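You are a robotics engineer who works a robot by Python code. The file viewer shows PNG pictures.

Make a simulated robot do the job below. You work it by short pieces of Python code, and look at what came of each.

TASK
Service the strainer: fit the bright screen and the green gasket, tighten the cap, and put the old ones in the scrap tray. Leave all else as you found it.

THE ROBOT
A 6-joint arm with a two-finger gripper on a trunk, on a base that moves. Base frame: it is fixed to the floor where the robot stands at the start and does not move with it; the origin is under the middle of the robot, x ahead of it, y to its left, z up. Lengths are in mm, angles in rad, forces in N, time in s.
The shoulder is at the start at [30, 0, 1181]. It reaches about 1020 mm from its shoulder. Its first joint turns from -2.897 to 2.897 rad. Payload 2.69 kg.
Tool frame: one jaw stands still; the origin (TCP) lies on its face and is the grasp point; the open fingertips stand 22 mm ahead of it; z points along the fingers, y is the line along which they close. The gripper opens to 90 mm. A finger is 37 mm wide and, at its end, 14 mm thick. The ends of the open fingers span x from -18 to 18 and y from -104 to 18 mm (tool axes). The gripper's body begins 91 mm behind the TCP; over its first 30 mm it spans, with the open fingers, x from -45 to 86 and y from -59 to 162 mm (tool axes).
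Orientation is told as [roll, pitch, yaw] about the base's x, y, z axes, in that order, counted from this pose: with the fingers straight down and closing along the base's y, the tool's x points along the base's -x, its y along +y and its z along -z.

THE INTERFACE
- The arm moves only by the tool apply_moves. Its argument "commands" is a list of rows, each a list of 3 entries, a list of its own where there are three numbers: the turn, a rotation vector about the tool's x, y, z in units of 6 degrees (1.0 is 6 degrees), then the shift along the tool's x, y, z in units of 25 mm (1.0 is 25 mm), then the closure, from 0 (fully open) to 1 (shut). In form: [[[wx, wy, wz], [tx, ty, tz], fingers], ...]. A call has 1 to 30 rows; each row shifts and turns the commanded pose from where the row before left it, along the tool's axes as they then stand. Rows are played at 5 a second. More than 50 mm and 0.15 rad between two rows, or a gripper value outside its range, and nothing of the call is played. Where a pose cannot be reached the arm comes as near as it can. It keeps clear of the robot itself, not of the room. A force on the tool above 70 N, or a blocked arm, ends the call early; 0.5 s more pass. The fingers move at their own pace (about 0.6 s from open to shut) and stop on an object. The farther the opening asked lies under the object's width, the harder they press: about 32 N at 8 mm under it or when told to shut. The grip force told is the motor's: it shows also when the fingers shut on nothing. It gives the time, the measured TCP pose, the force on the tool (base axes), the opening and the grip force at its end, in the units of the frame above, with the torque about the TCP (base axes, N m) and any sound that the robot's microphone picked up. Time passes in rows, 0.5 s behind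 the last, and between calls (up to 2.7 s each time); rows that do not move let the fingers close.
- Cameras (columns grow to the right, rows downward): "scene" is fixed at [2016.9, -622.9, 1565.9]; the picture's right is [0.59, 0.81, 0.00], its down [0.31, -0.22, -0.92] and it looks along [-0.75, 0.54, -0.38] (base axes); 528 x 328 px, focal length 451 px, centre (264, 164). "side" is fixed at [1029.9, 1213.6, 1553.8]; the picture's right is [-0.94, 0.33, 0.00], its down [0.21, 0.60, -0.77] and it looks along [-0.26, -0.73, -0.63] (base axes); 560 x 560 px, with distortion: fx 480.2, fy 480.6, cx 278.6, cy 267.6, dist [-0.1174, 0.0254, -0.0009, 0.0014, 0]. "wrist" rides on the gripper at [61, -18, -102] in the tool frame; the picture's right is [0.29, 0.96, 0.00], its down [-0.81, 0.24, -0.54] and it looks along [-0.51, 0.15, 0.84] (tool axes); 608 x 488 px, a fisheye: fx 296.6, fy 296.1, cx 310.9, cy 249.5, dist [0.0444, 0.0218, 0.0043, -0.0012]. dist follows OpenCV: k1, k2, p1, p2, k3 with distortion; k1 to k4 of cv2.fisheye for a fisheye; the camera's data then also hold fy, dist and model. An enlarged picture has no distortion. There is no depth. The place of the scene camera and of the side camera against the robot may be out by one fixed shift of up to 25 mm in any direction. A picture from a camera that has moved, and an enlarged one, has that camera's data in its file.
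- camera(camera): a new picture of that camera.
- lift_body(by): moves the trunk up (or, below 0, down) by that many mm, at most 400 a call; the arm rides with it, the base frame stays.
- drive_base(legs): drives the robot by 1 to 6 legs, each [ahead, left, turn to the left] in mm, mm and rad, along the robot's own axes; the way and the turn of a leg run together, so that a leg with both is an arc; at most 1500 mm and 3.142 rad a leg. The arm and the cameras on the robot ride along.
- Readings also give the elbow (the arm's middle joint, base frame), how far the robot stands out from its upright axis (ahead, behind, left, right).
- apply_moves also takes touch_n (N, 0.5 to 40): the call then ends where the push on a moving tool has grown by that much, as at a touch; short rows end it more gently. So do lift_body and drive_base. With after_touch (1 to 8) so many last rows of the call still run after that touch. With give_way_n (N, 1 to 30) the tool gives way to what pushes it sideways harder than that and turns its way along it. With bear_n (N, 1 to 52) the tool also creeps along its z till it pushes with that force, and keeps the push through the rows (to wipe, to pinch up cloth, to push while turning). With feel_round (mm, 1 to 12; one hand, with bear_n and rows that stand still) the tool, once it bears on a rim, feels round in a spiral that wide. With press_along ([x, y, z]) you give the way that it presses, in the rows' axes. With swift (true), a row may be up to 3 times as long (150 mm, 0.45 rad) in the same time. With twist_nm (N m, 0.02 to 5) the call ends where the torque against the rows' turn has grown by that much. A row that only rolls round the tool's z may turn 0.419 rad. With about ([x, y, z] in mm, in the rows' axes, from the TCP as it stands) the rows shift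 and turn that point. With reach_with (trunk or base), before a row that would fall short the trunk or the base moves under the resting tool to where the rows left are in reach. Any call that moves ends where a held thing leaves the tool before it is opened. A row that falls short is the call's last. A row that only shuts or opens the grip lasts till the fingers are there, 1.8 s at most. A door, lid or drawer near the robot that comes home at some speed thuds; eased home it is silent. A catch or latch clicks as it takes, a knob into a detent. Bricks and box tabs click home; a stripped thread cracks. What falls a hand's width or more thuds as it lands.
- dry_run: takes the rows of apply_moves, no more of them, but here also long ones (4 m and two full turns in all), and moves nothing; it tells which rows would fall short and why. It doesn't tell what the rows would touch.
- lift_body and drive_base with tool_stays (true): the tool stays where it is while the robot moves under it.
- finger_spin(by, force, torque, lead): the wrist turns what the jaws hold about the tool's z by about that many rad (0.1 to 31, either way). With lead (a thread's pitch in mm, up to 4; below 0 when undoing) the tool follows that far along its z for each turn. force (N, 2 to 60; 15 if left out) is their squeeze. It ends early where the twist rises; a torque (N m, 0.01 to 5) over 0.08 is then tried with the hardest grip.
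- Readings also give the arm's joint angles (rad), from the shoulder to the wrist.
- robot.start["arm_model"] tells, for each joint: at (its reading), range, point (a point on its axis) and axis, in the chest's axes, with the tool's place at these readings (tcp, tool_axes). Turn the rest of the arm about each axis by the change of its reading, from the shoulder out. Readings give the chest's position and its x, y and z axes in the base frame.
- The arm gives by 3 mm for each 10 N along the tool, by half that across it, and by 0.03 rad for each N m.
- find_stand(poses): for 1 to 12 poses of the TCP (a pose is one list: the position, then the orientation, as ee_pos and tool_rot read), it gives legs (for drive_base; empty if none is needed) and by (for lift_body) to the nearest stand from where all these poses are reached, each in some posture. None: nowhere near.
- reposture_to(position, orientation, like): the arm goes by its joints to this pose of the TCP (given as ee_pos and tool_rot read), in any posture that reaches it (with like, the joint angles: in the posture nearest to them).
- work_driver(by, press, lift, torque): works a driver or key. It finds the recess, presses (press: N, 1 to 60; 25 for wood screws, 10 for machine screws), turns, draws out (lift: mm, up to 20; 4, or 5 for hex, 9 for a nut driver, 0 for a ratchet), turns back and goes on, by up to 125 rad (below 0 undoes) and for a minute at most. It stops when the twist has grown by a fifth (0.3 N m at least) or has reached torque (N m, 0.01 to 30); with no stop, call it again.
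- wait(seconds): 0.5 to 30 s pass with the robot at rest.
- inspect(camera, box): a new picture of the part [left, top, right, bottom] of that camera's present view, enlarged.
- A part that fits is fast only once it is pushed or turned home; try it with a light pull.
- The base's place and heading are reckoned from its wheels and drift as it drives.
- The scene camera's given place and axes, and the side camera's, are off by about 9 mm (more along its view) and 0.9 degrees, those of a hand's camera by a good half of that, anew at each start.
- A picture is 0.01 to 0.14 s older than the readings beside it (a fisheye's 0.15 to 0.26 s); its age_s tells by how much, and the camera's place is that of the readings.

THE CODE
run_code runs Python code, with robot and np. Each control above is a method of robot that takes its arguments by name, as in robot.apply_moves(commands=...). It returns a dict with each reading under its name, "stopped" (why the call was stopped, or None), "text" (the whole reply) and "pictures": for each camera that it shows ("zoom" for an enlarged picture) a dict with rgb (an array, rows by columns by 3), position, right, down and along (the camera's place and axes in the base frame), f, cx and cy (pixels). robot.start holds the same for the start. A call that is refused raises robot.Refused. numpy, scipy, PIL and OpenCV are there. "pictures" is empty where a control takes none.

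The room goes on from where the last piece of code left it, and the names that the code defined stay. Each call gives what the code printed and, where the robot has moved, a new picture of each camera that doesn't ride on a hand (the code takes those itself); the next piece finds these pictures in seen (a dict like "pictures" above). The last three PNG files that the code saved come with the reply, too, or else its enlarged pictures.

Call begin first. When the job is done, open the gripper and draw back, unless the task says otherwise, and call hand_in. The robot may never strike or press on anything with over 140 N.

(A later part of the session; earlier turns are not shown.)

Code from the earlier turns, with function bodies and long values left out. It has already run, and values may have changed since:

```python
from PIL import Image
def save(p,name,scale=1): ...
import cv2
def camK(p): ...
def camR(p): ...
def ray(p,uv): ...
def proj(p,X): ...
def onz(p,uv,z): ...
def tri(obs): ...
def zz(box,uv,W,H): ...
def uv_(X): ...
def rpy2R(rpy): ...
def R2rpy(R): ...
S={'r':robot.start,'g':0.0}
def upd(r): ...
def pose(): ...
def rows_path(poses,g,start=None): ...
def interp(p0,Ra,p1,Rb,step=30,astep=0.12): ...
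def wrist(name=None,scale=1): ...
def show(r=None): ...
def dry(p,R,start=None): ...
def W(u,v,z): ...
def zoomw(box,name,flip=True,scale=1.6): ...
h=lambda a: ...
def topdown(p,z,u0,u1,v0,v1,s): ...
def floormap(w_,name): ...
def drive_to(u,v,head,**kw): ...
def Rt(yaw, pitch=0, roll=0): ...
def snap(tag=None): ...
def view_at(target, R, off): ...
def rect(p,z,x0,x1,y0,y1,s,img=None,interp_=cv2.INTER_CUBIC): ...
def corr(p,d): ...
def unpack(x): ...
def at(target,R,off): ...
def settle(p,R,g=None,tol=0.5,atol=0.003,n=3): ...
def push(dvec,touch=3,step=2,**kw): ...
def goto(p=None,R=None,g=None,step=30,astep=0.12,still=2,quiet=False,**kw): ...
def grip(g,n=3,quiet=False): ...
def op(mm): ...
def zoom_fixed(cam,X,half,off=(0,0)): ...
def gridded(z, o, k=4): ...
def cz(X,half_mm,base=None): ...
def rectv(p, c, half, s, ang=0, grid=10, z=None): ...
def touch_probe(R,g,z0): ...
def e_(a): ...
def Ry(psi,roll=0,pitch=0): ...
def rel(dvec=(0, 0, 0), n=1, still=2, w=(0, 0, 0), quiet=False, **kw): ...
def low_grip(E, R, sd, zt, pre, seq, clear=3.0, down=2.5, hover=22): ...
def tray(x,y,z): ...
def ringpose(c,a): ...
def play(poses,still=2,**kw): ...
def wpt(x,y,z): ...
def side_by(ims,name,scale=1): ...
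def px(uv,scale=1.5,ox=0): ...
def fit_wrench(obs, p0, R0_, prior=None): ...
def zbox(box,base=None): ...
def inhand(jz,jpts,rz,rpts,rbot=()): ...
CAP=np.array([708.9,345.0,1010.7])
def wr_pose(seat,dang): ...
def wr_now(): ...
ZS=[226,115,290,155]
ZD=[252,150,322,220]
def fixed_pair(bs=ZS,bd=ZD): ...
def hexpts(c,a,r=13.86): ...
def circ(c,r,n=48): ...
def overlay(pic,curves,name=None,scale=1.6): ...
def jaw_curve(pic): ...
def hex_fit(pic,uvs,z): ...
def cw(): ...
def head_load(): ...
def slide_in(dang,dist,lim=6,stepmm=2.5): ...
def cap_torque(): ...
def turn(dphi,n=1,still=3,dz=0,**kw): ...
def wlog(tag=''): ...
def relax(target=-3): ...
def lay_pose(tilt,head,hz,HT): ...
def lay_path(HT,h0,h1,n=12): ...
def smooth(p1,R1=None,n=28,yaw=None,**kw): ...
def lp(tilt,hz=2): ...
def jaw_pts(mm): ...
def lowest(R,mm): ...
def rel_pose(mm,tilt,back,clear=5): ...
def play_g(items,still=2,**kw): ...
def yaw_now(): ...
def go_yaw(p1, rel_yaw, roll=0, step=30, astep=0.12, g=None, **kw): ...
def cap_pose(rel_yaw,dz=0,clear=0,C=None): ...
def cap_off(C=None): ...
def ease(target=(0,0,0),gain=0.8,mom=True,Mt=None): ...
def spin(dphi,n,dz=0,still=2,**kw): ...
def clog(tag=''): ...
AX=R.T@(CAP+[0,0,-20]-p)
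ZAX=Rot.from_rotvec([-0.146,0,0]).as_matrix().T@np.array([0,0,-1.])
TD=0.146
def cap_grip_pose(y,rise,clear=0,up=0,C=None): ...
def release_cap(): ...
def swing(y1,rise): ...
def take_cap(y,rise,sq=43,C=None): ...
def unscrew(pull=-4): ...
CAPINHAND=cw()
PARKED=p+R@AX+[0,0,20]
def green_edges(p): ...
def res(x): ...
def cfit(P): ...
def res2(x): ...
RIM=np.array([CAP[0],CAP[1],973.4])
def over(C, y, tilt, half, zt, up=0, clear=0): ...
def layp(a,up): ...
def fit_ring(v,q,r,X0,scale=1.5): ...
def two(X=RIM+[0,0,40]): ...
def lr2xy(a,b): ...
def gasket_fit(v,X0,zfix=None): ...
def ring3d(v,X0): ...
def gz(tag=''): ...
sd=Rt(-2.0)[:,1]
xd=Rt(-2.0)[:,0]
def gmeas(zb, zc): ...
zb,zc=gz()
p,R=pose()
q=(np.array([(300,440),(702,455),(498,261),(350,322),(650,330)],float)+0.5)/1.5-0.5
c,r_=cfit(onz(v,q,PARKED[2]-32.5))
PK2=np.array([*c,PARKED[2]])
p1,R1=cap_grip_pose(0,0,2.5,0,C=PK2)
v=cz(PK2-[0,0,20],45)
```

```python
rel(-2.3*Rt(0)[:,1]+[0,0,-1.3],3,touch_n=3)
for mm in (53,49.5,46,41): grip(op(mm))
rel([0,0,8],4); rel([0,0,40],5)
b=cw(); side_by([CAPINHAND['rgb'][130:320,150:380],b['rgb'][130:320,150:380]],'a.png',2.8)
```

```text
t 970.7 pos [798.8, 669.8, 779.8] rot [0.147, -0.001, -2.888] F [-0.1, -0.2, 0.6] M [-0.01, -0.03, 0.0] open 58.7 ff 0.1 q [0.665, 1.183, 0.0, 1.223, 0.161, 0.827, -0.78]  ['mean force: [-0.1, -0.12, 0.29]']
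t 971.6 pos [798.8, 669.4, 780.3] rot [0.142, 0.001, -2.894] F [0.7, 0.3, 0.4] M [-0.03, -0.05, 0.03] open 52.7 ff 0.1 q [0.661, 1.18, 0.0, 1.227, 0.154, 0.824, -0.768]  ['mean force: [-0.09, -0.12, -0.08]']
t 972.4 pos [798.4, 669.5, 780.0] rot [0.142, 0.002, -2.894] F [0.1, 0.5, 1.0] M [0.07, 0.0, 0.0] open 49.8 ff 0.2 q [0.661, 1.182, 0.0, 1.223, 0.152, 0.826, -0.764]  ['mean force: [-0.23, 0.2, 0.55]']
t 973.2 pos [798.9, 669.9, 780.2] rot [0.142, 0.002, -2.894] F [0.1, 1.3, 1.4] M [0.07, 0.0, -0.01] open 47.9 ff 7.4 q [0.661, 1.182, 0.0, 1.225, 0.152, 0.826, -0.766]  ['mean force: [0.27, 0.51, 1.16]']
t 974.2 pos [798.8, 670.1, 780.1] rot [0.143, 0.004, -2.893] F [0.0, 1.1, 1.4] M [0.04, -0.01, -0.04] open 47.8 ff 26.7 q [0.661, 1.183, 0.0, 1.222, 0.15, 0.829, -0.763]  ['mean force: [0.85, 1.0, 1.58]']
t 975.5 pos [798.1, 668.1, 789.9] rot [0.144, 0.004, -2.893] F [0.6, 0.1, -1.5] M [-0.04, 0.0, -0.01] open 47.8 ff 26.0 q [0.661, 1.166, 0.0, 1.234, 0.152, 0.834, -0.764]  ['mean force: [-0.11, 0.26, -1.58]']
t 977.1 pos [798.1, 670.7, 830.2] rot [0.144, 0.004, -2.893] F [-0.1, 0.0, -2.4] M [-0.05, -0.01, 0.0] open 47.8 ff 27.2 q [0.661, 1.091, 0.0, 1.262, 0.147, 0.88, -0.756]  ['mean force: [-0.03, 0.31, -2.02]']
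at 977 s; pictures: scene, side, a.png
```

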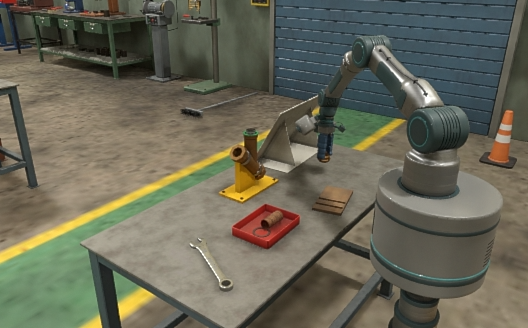

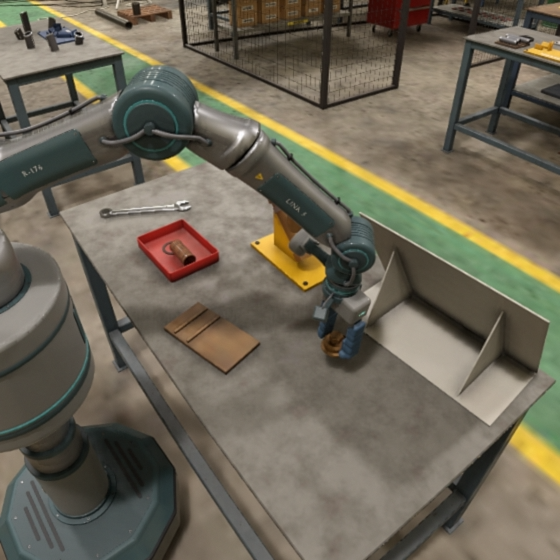

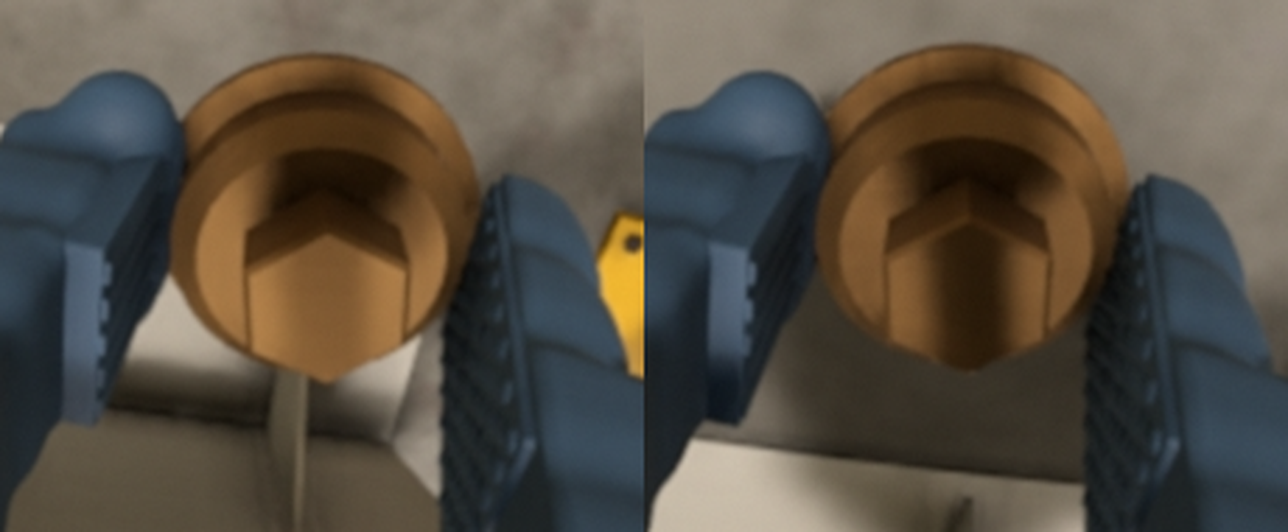

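```python
AX0=list(AX); AX=[2.8,-24.9,10.7]
p,R=pose(); smooth([p[0],p[1],1090],n=16)
p1,R1=cap_grip_pose(2.3,0,0,70); go_yaw(p1,2.3,-TD,step=15,astep=0.09)
p1,R1=cap_grip_pose(2.3,0,0,31); goto(p1,R1,step=5,quiet=True); settle(p1,R1); clog()
def cz2():
    zb=robot.inspect(camera='scene',box=ZS)['pictures']['zoom']; zc=robot.inspect(camera='side',box=ZD)['pictures']['zoom']
    for z,(x0,y0,x1,y1),sc,cx,sl,yc,rr,nm in ((zb,(115,10,295,210),5,204.5,0.003,150,2.095,'b.png'),(zc,(245,60,495,380),3.1,369,-0.025,286,3.3,'c.png')):
        a=cv2.resize(z['rgb'][y0:y1,x0:x1],None,fx=sc,fy=sc,interpolation=cv2.INTER_CUBIC)
        for r_ in (-29,-22.5,0,22.5,29):
            for j in range(0,a.shape[0],5):
                y=y0+j/sc; k=1+(yc-y)*(0.00012 if z is zb else 0.00019)
                i=int(round((cx+sl*(y-yc)+r_*rr*k-x0)*sc)); a[j,i]=(255,0,255)
        Image.fromarray(a).save(nm)
    return zb,zc
zb,zc=cz2()
```

```text
t 980.8 pos [798.5, 666.9, 1089.6] rot [0.145, 0.002, -2.894] F [0.4, -0.1, -2.3] M [-0.02, 0.0, -0.02] open 47.8 ff 27.1 q [0.661, 0.749, 0.0, 1.183, 0.117, 1.297, -0.693]  ['mean force: [-0.36, 0.46, -2.07]']
t 986.7 pos [725.5, 362.1, 1073.6] rot [0.147, 0.005, -0.586] F [-0.7, 0.2, -2.1] M [0.04, 0.0, -0.01] open 47.8 ff 26.4 q [0.11, 0.864, 0.0, 1.011, -0.115, 1.36, -2.382]  ['mean force: [-0.29, 0.02, -2.02]']
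 yaw 2.30 ax [ 0.4 -2.4 12.2] lean [-0.005 -0.006] F [ 0.7 -0.3 -1.7] M [ 0.02  0.07 -0.04] open 47.8 26.9 q6 -2.372
at 991 s; pictures: scene, side, b.png, c.png
```

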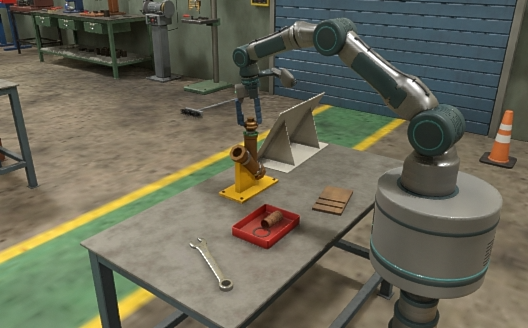

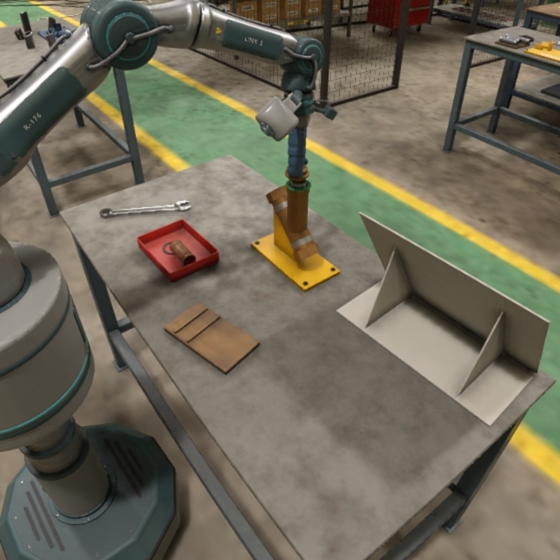

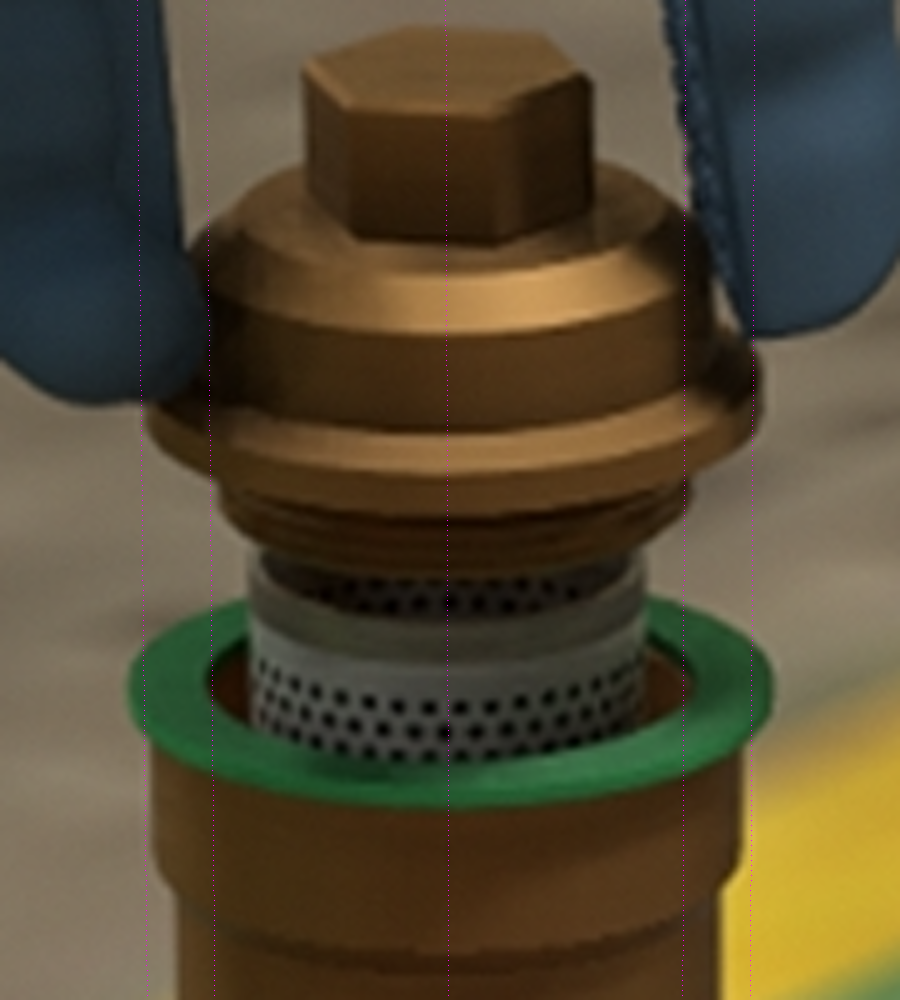

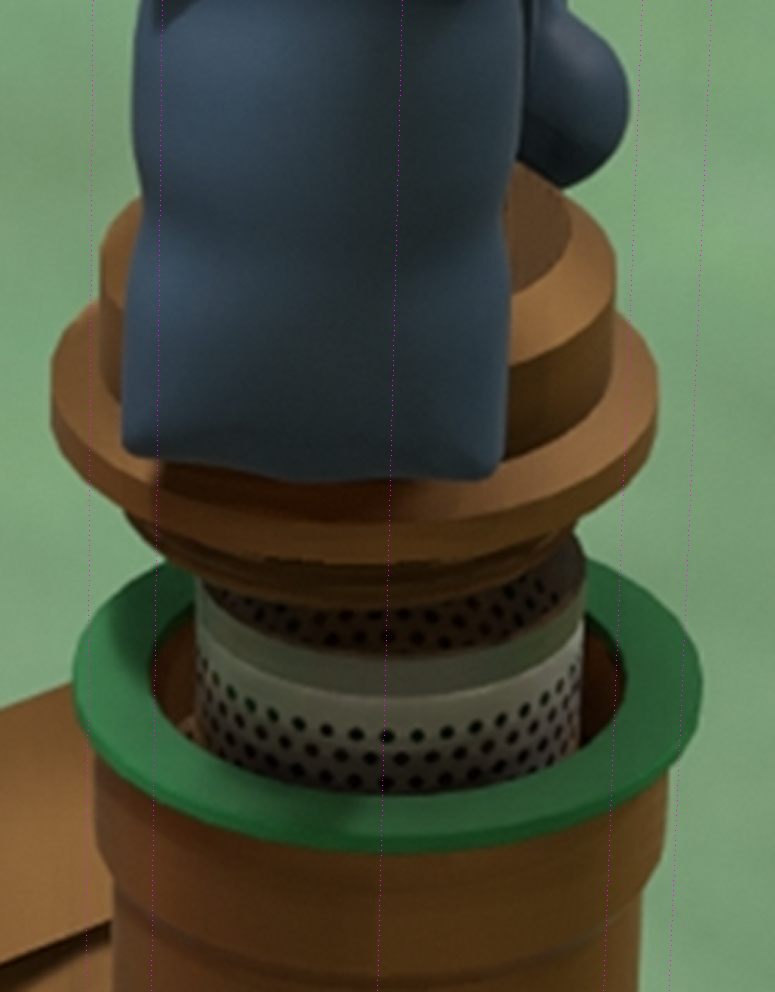

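```python
def tilt_about(w,dvec=(0,0,0),n=2,piv=None,still=2):
    p,R=pose(); piv=AX if piv is None else piv
    ww=R.T@np.array(w,float)/n/np.radians(6); t=R.T@np.array(dvec,float)/n/25
    return upd(robot.apply_moves(commands=[[list(ww),list(t),S['g']]]*n+[[[0,0,0],[0,0,0],S['g']]]*still,about=[float(a) for a in piv]))
tilt_about(np.array([-0.81,0.59,0])*0.022,lr2xy(-0.45,3.65)+[0,0,-2],3); clog()
zb,zc=cz2()
```

```text
yaw 2.30 ax [-2.4  0.2 10.3] lean [0.012 0.017] F [-0.4 -0.1 -2.1] M [-0.03  0.01  0.02] open 47.8 26.3 q6 -2.386
at 992 s; pictures: scene, side, b.png, c.png
```

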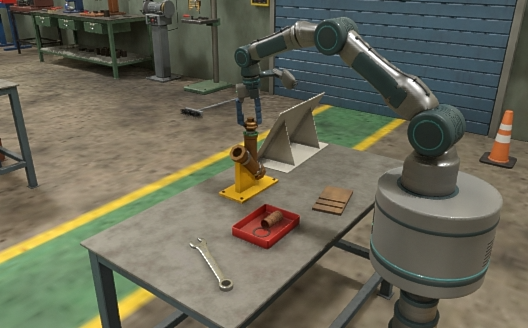

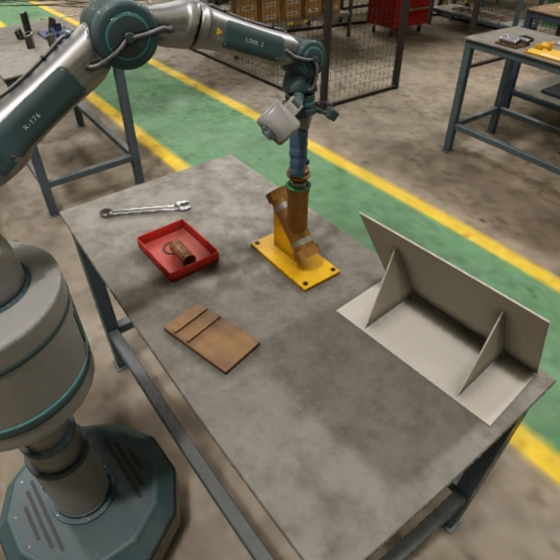

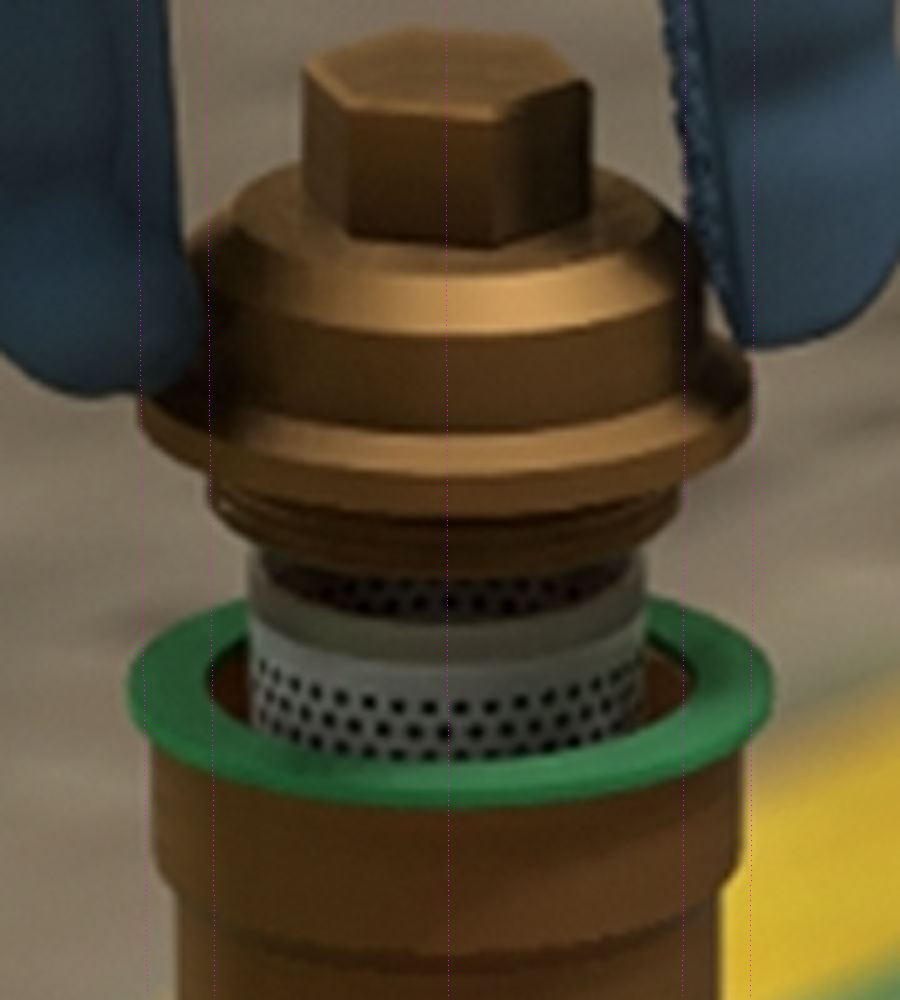

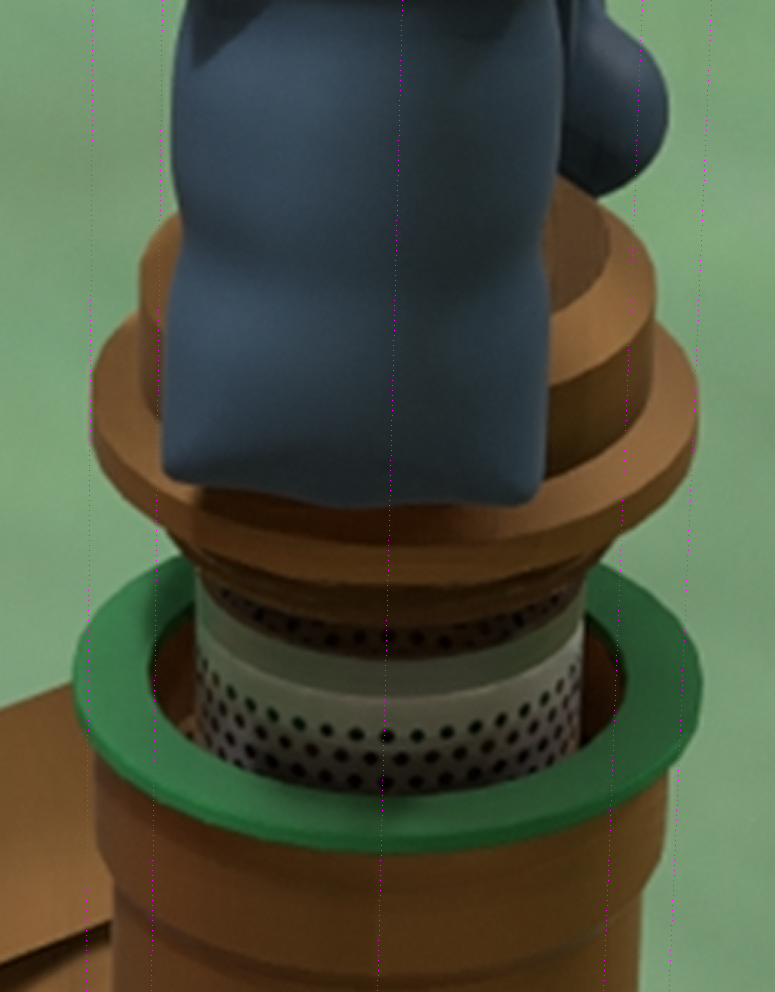

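```python
p,R=pose(); ZAX0=np.array(ZAX); ZAX=R.T@[0,0,1.]; print(ZAX0,ZAX)
rel(lr2xy(0.3,0),1,quiet=True)
push([0,0,-15],touch=2.5,step=1); upd(robot.wait(seconds=0.5)); clog()
zb,zc=cz2()
```

```text
[ 0.     0.145 -0.989] [ 0.001  0.125 -0.992]
t 995.7 pos [720.6, 363.8, 1021.1] rot [0.125, 0.001, -0.587] F [-0.4, 0.7, -2.8] M [0.06, -0.03, 0.02] open 47.8 ff 26.9 q [0.12, 0.913, 0.0, 1.059, -0.101, 1.248, -2.384]  
 yaw 2.30 ax [-3.7  0.7 -3.6] lean [-0. -0.] F [-0.  -0.3 -2.1] M [-0.    0.02  0.01] open 47.8 26.8 q6 -2.384
at 996 s; pictures: scene, side, b.png, c.png
```

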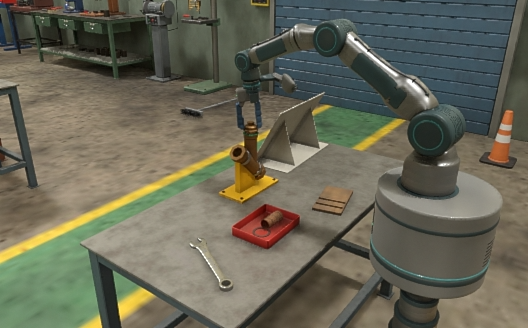

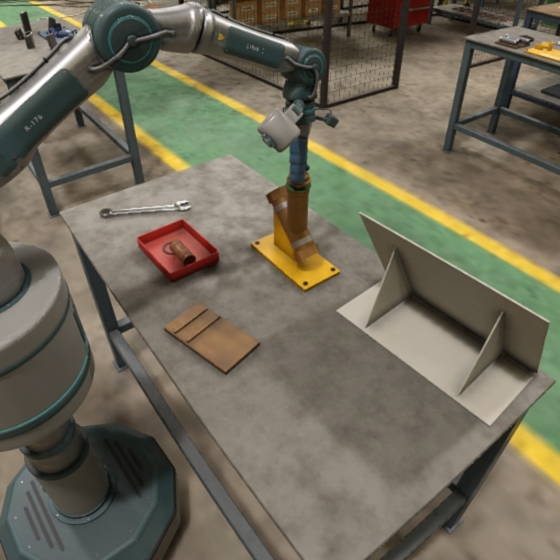

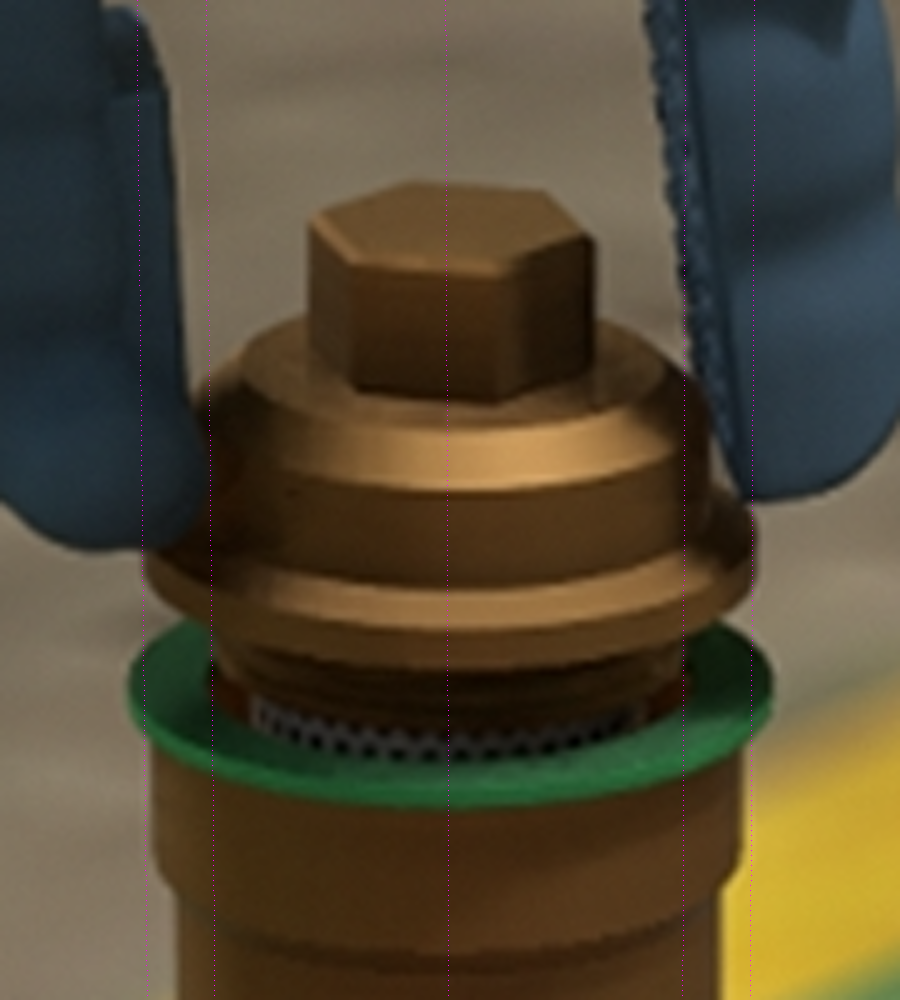

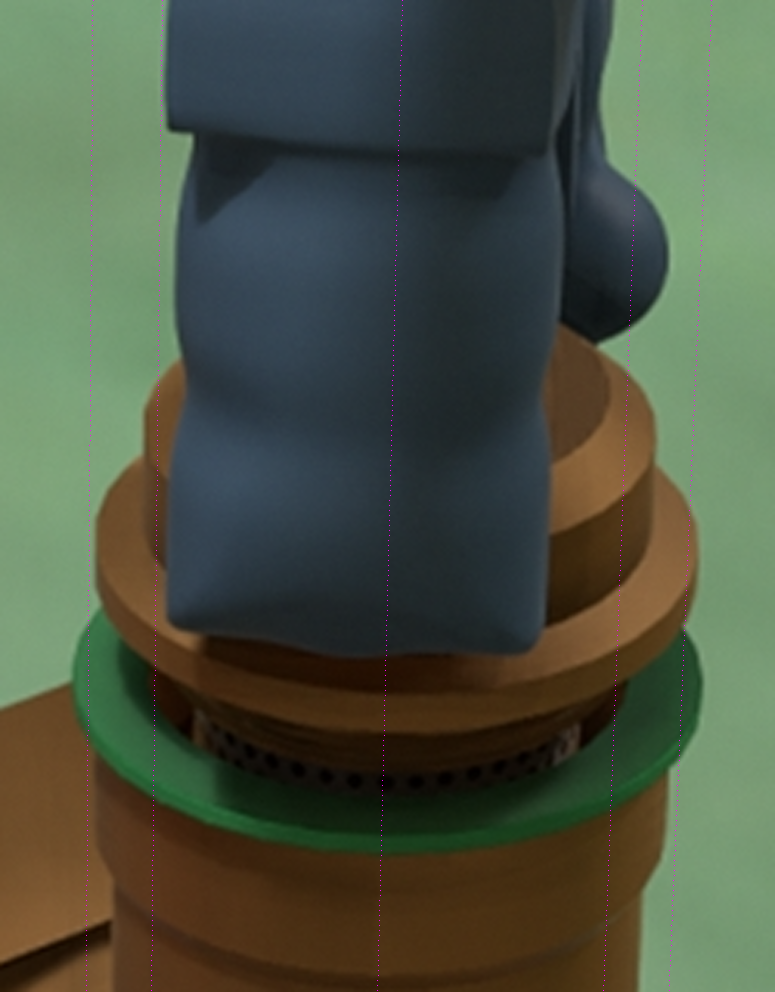

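```python
rel(lr2xy(-0.1,-0.6),1,quiet=True)
push([0,0,-11],touch=3.5,step=0.5); upd(robot.wait(seconds=0.5)); clog()
zb,zc=cz2()
```

```text
t 999.4 pos [721.3, 364.6, 1017.4] rot [0.125, 0.001, -0.587] F [-1.2, -0.7, -1.0] M [0.01, -0.02, 0.03] open 47.1 ff 25.5 q [0.119, 0.915, 0.0, 1.065, -0.101, 1.241, -2.382] STOP: stopped in row 9: the force on the tool changed by as much as was asked; the commanded pose now lies on the row's line, as far along as the tool got ["stopped in row 9: the force on the tool changed by as much as was asked; the commanded pose now lies on the row's line, as far along as the tool got"]
 yaw 2.30 ax [-2.8  1.5 -7. ] lean [ 0.002 -0.001] F [-1.8  0.1 -1.1] M [ 0.02  0.02 -0.04] open 47.1 25.4 q6 -2.381
at 1000 s; pictures: scene, side, b.png, c.png
```

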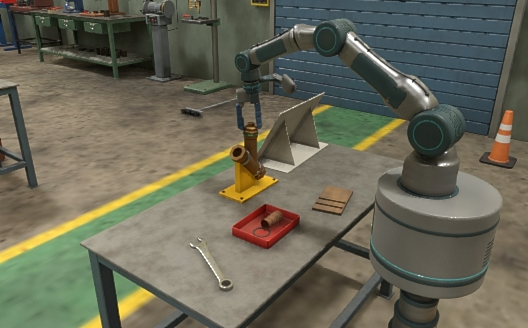

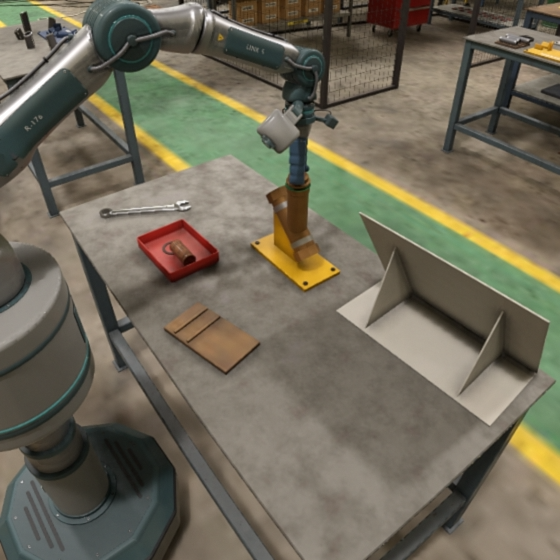

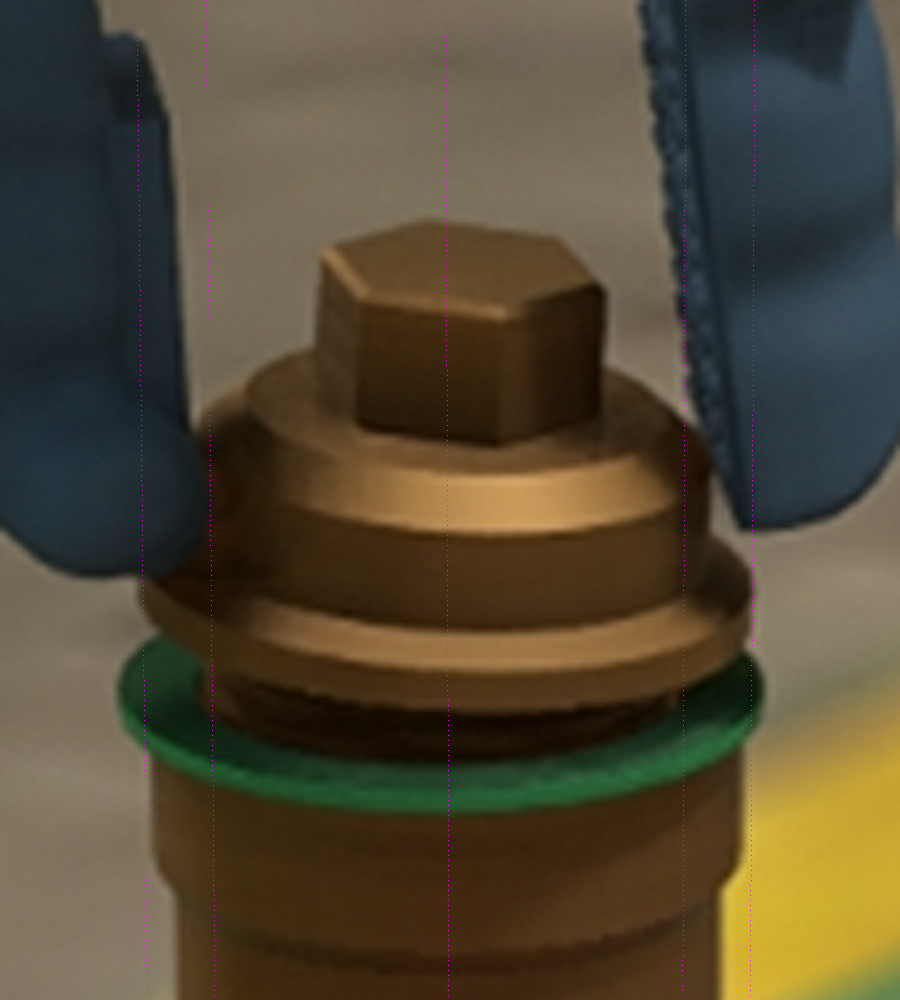

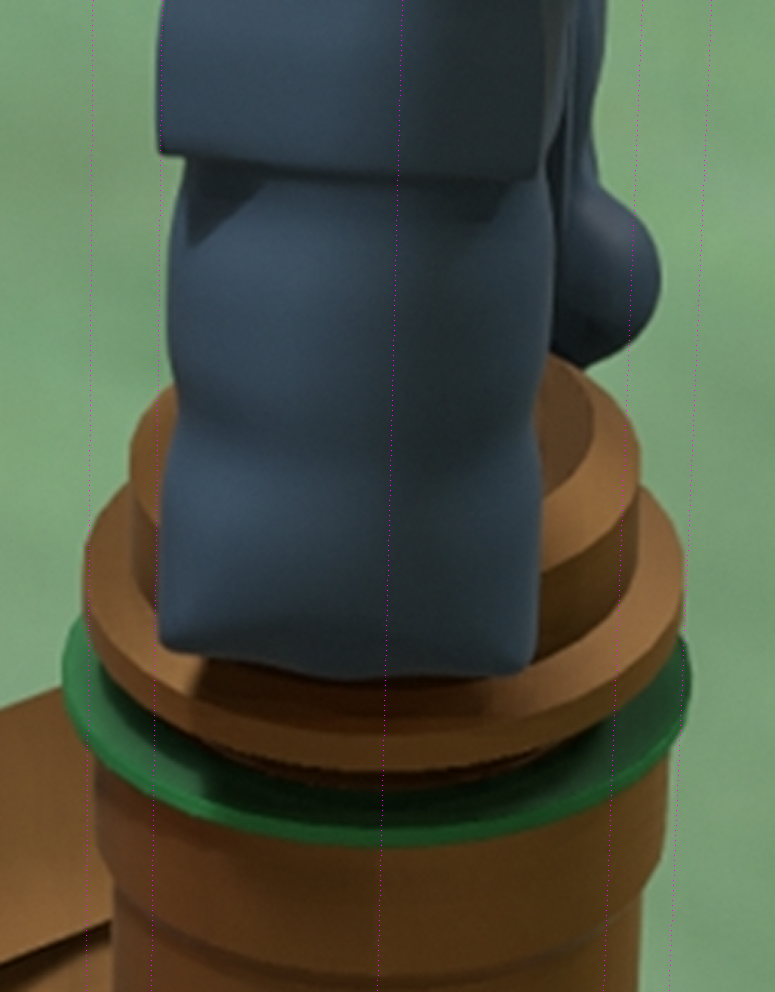

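```python
grip(op(46),2); grip(op(52),2,quiet=True); grip(op(59),2,quiet=True); rel(3*Rt(2.3)[:,1],2)
zb,zc=cz2(); v=cz(CAP-[0,0,12],45); save(v,'a.png',1.4)
```

```text
t 1000.5 pos [721.6, 364.4, 1017.6] rot [0.127, 0.003, -0.592] F [-1.6, 1.1, -2.4] M [0.04, 0.03, -0.04] open 47.6 ff 8.3 q [0.119, 0.913, 0.0, 1.068, -0.103, 1.239, -2.377]  ['mean force: [-2.4, 0.87, -1.55]']
t 1002.9 pos [724.1, 365.9, 1016.7] rot [0.128, 0.002, -0.592] F [0.1, 0.0, 0.3] M [-0.02, -0.01, -0.03] open 58.7 ff 0.0 q [0.12, 0.909, 0.0, 1.075, -0.101, 1.237, -2.381]  ['mean force: [0.14, 0.08, -0.25]']
at 1003 s; pictures: scene, side, b.png, c.png, a.png
```

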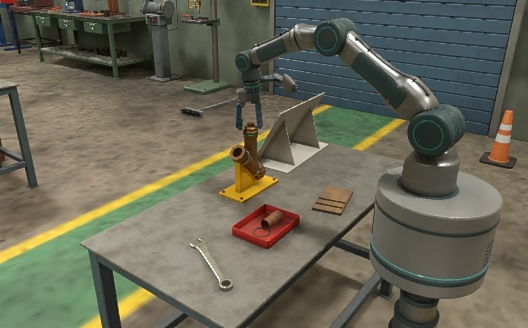

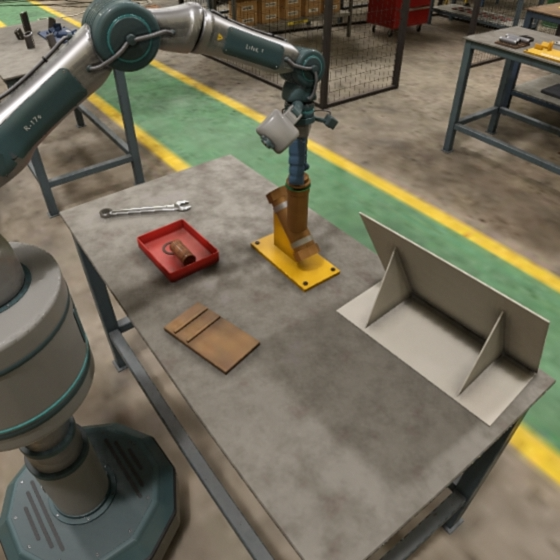

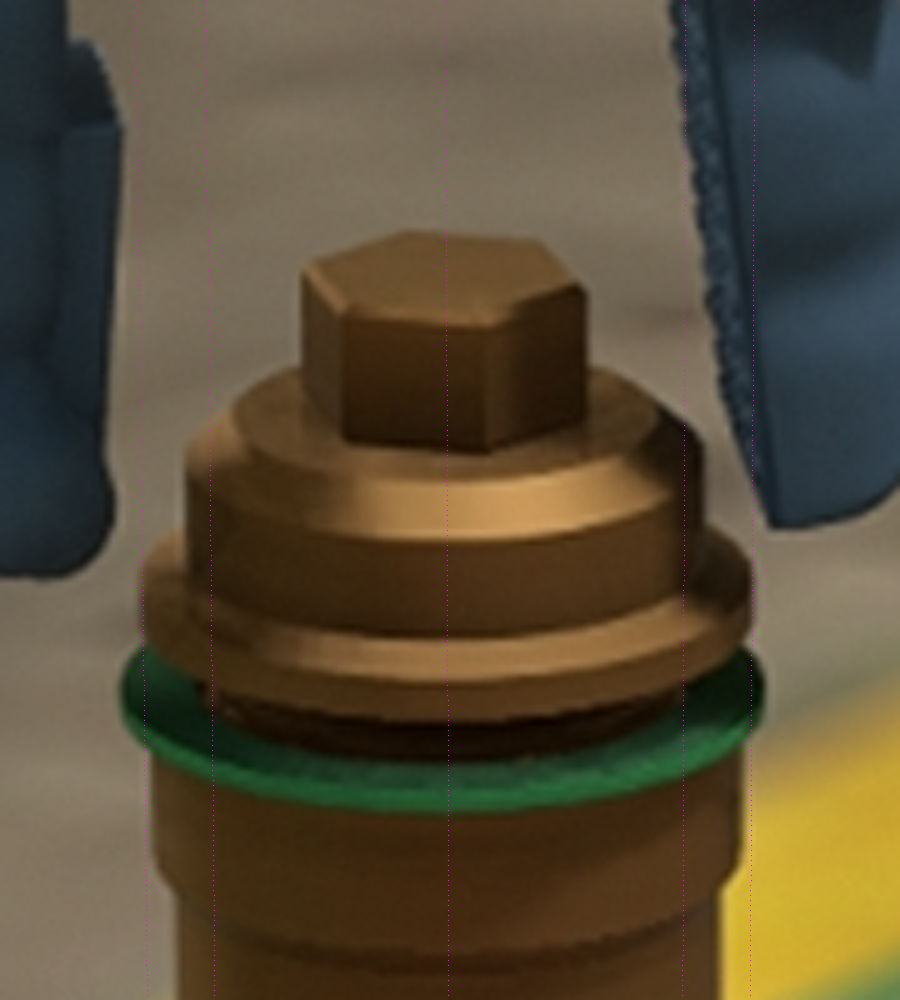

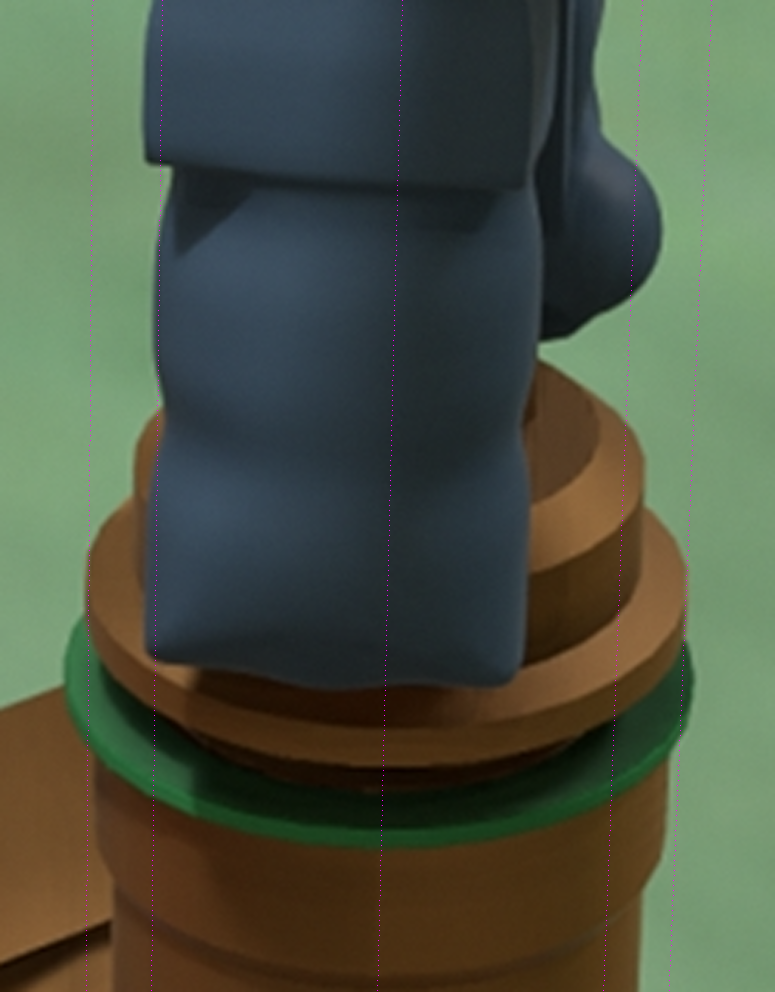

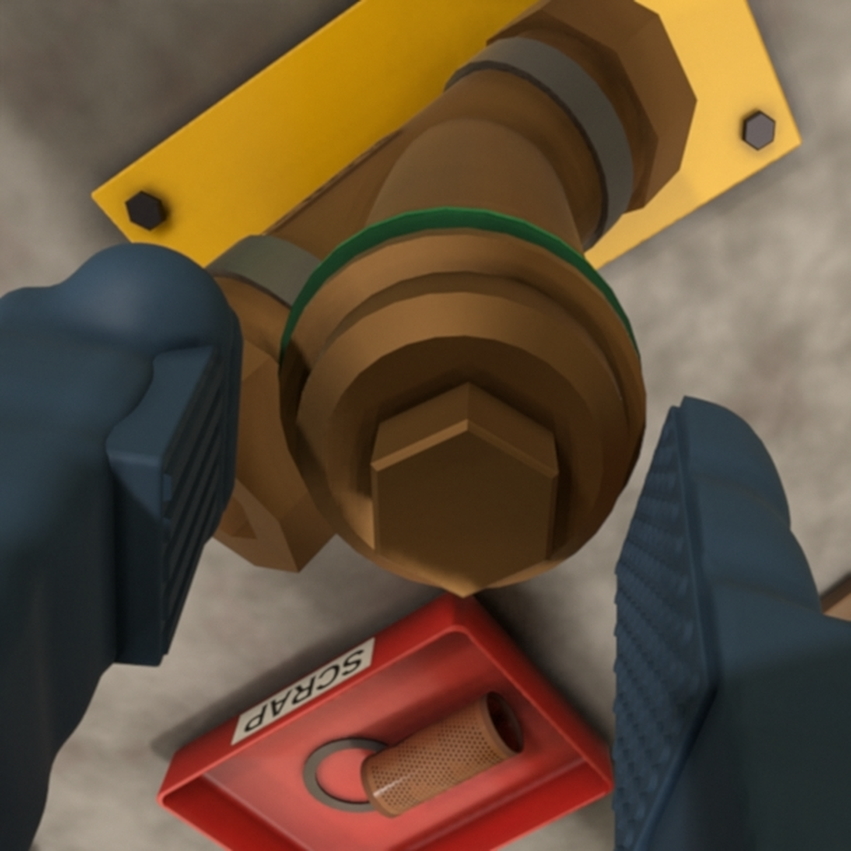

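```python
AX=list(AX0); ZAX=ZAX0.copy()
CAPW=CAP+[-1.2,0,0]
RISE=6.6
take_cap(2.3,RISE,sq=42,C=CAPW)
def screw(pushN=2.0,lim=0.35,ymin=-2.55):
    for i in range(2): ease((0,0,pushN))
    clog('eased')
    for i in range(10):
        d=min(0.5,yaw_now()-ymin)
        if d<0.1: break
        spin(-d,5,dz=-0.22*d/0.5); m=clog()
        if S['r']['stopped'] or S['r']['joint angles'][6]>2.6 or m>lim: break
        ease((0,0,pushN))
screw()
zb,zc=cz2()
```

```text
gripped yaw 2.30 ax [ -0.8  -0.3 -13.7] lean [0.007 0.001] F [-2.9 -2.8  2.6] M [-0.1   0.07 -0.  ] open 48.0 22.1 q6 -2.372  
eased yaw 2.29 ax [ -0.7  -0.2 -13.7] lean [0.01  0.002] F [-2.4 -2.4  2.4] M [ 0.03 -0.04 -0.03] open 48.0 19.1 q6 -2.365  
 yaw 1.80 ax [ -0.1  -0.5 -13.9] lean [0.007 0.001] F [-5.7 -3.2  0.9] M [ 0.03 -0.18  0.02] open 48.0 19.6 q6 -1.901  
 yaw 1.29 ax [ -1.2   0.7 -13.4] lean [0.004 0.004] F [-1.7 -0.1  1. ] M [0.08 0.21 0.01] open 48.0 19.4 q6 -1.431  
 yaw 0.79 ax [ -0.5  -0.2 -13.7] lean [ 0.005 -0.002] F [-0.8  0.5  0.7] M [ 0.03  0.   -0.01] open 48.0 19.3 q6 -0.96  
 yaw 0.29 ax [ -0.    0.9 -13.9] lean [ 0.002 -0.005] F [0.5 2.9 2.8] M [-0.05 -0.02  0.04] open 48.0 19.4 q6 -0.489  
 yaw -0.21 ax [  0.7   0.  -14.9] lean [ 0.003 -0.006] F [0.7 1.5 1.6] M [ 0.12 -0.01 -0.01] open 48.0 19.1 q6 -0.007  
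 yaw -0.71 ax [ -0.6   0.4 -14.8] lean [ 0.    -0.004] F [ 3.6 -1.1  0. ] M [-0.1   0.06  0.04] open 48.0 18.8 q6 0.503  
 yaw -1.21 ax [  1.5  -0.5 -14.6] lean [-0.004  0.001] F [ 0.4 -1.2  0.7] M [ 0.04 -0.18  0.05] open 48.0 19.1 q6 1.028  
 yaw -1.71 ax [  0.8  -0.5 -15.1] lean [-0.003  0.002] F [ 2.2 -2.3  1.2] M [0.01 0.15 0.06] open 48.0 18.9 q6 1.583  
 yaw -2.21 ax [ -0.3  -0.1 -14.9] lean [-0.004 -0.003] F [ 4.2 -1.6  0.2] M [-0.06 -0.09  0.03] open 48.0 19.2 q6 2.136  
 yaw -2.55 ax [  1.1  -0.5 -14.6] lean [-0.     0.004] F [-1.7 -2.4  0.4] M [ 0.01 -0.    0.08] open 48.0 19.0 q6 2.487
at 1032 s; pictures: scene, side, b.png, c.png
```

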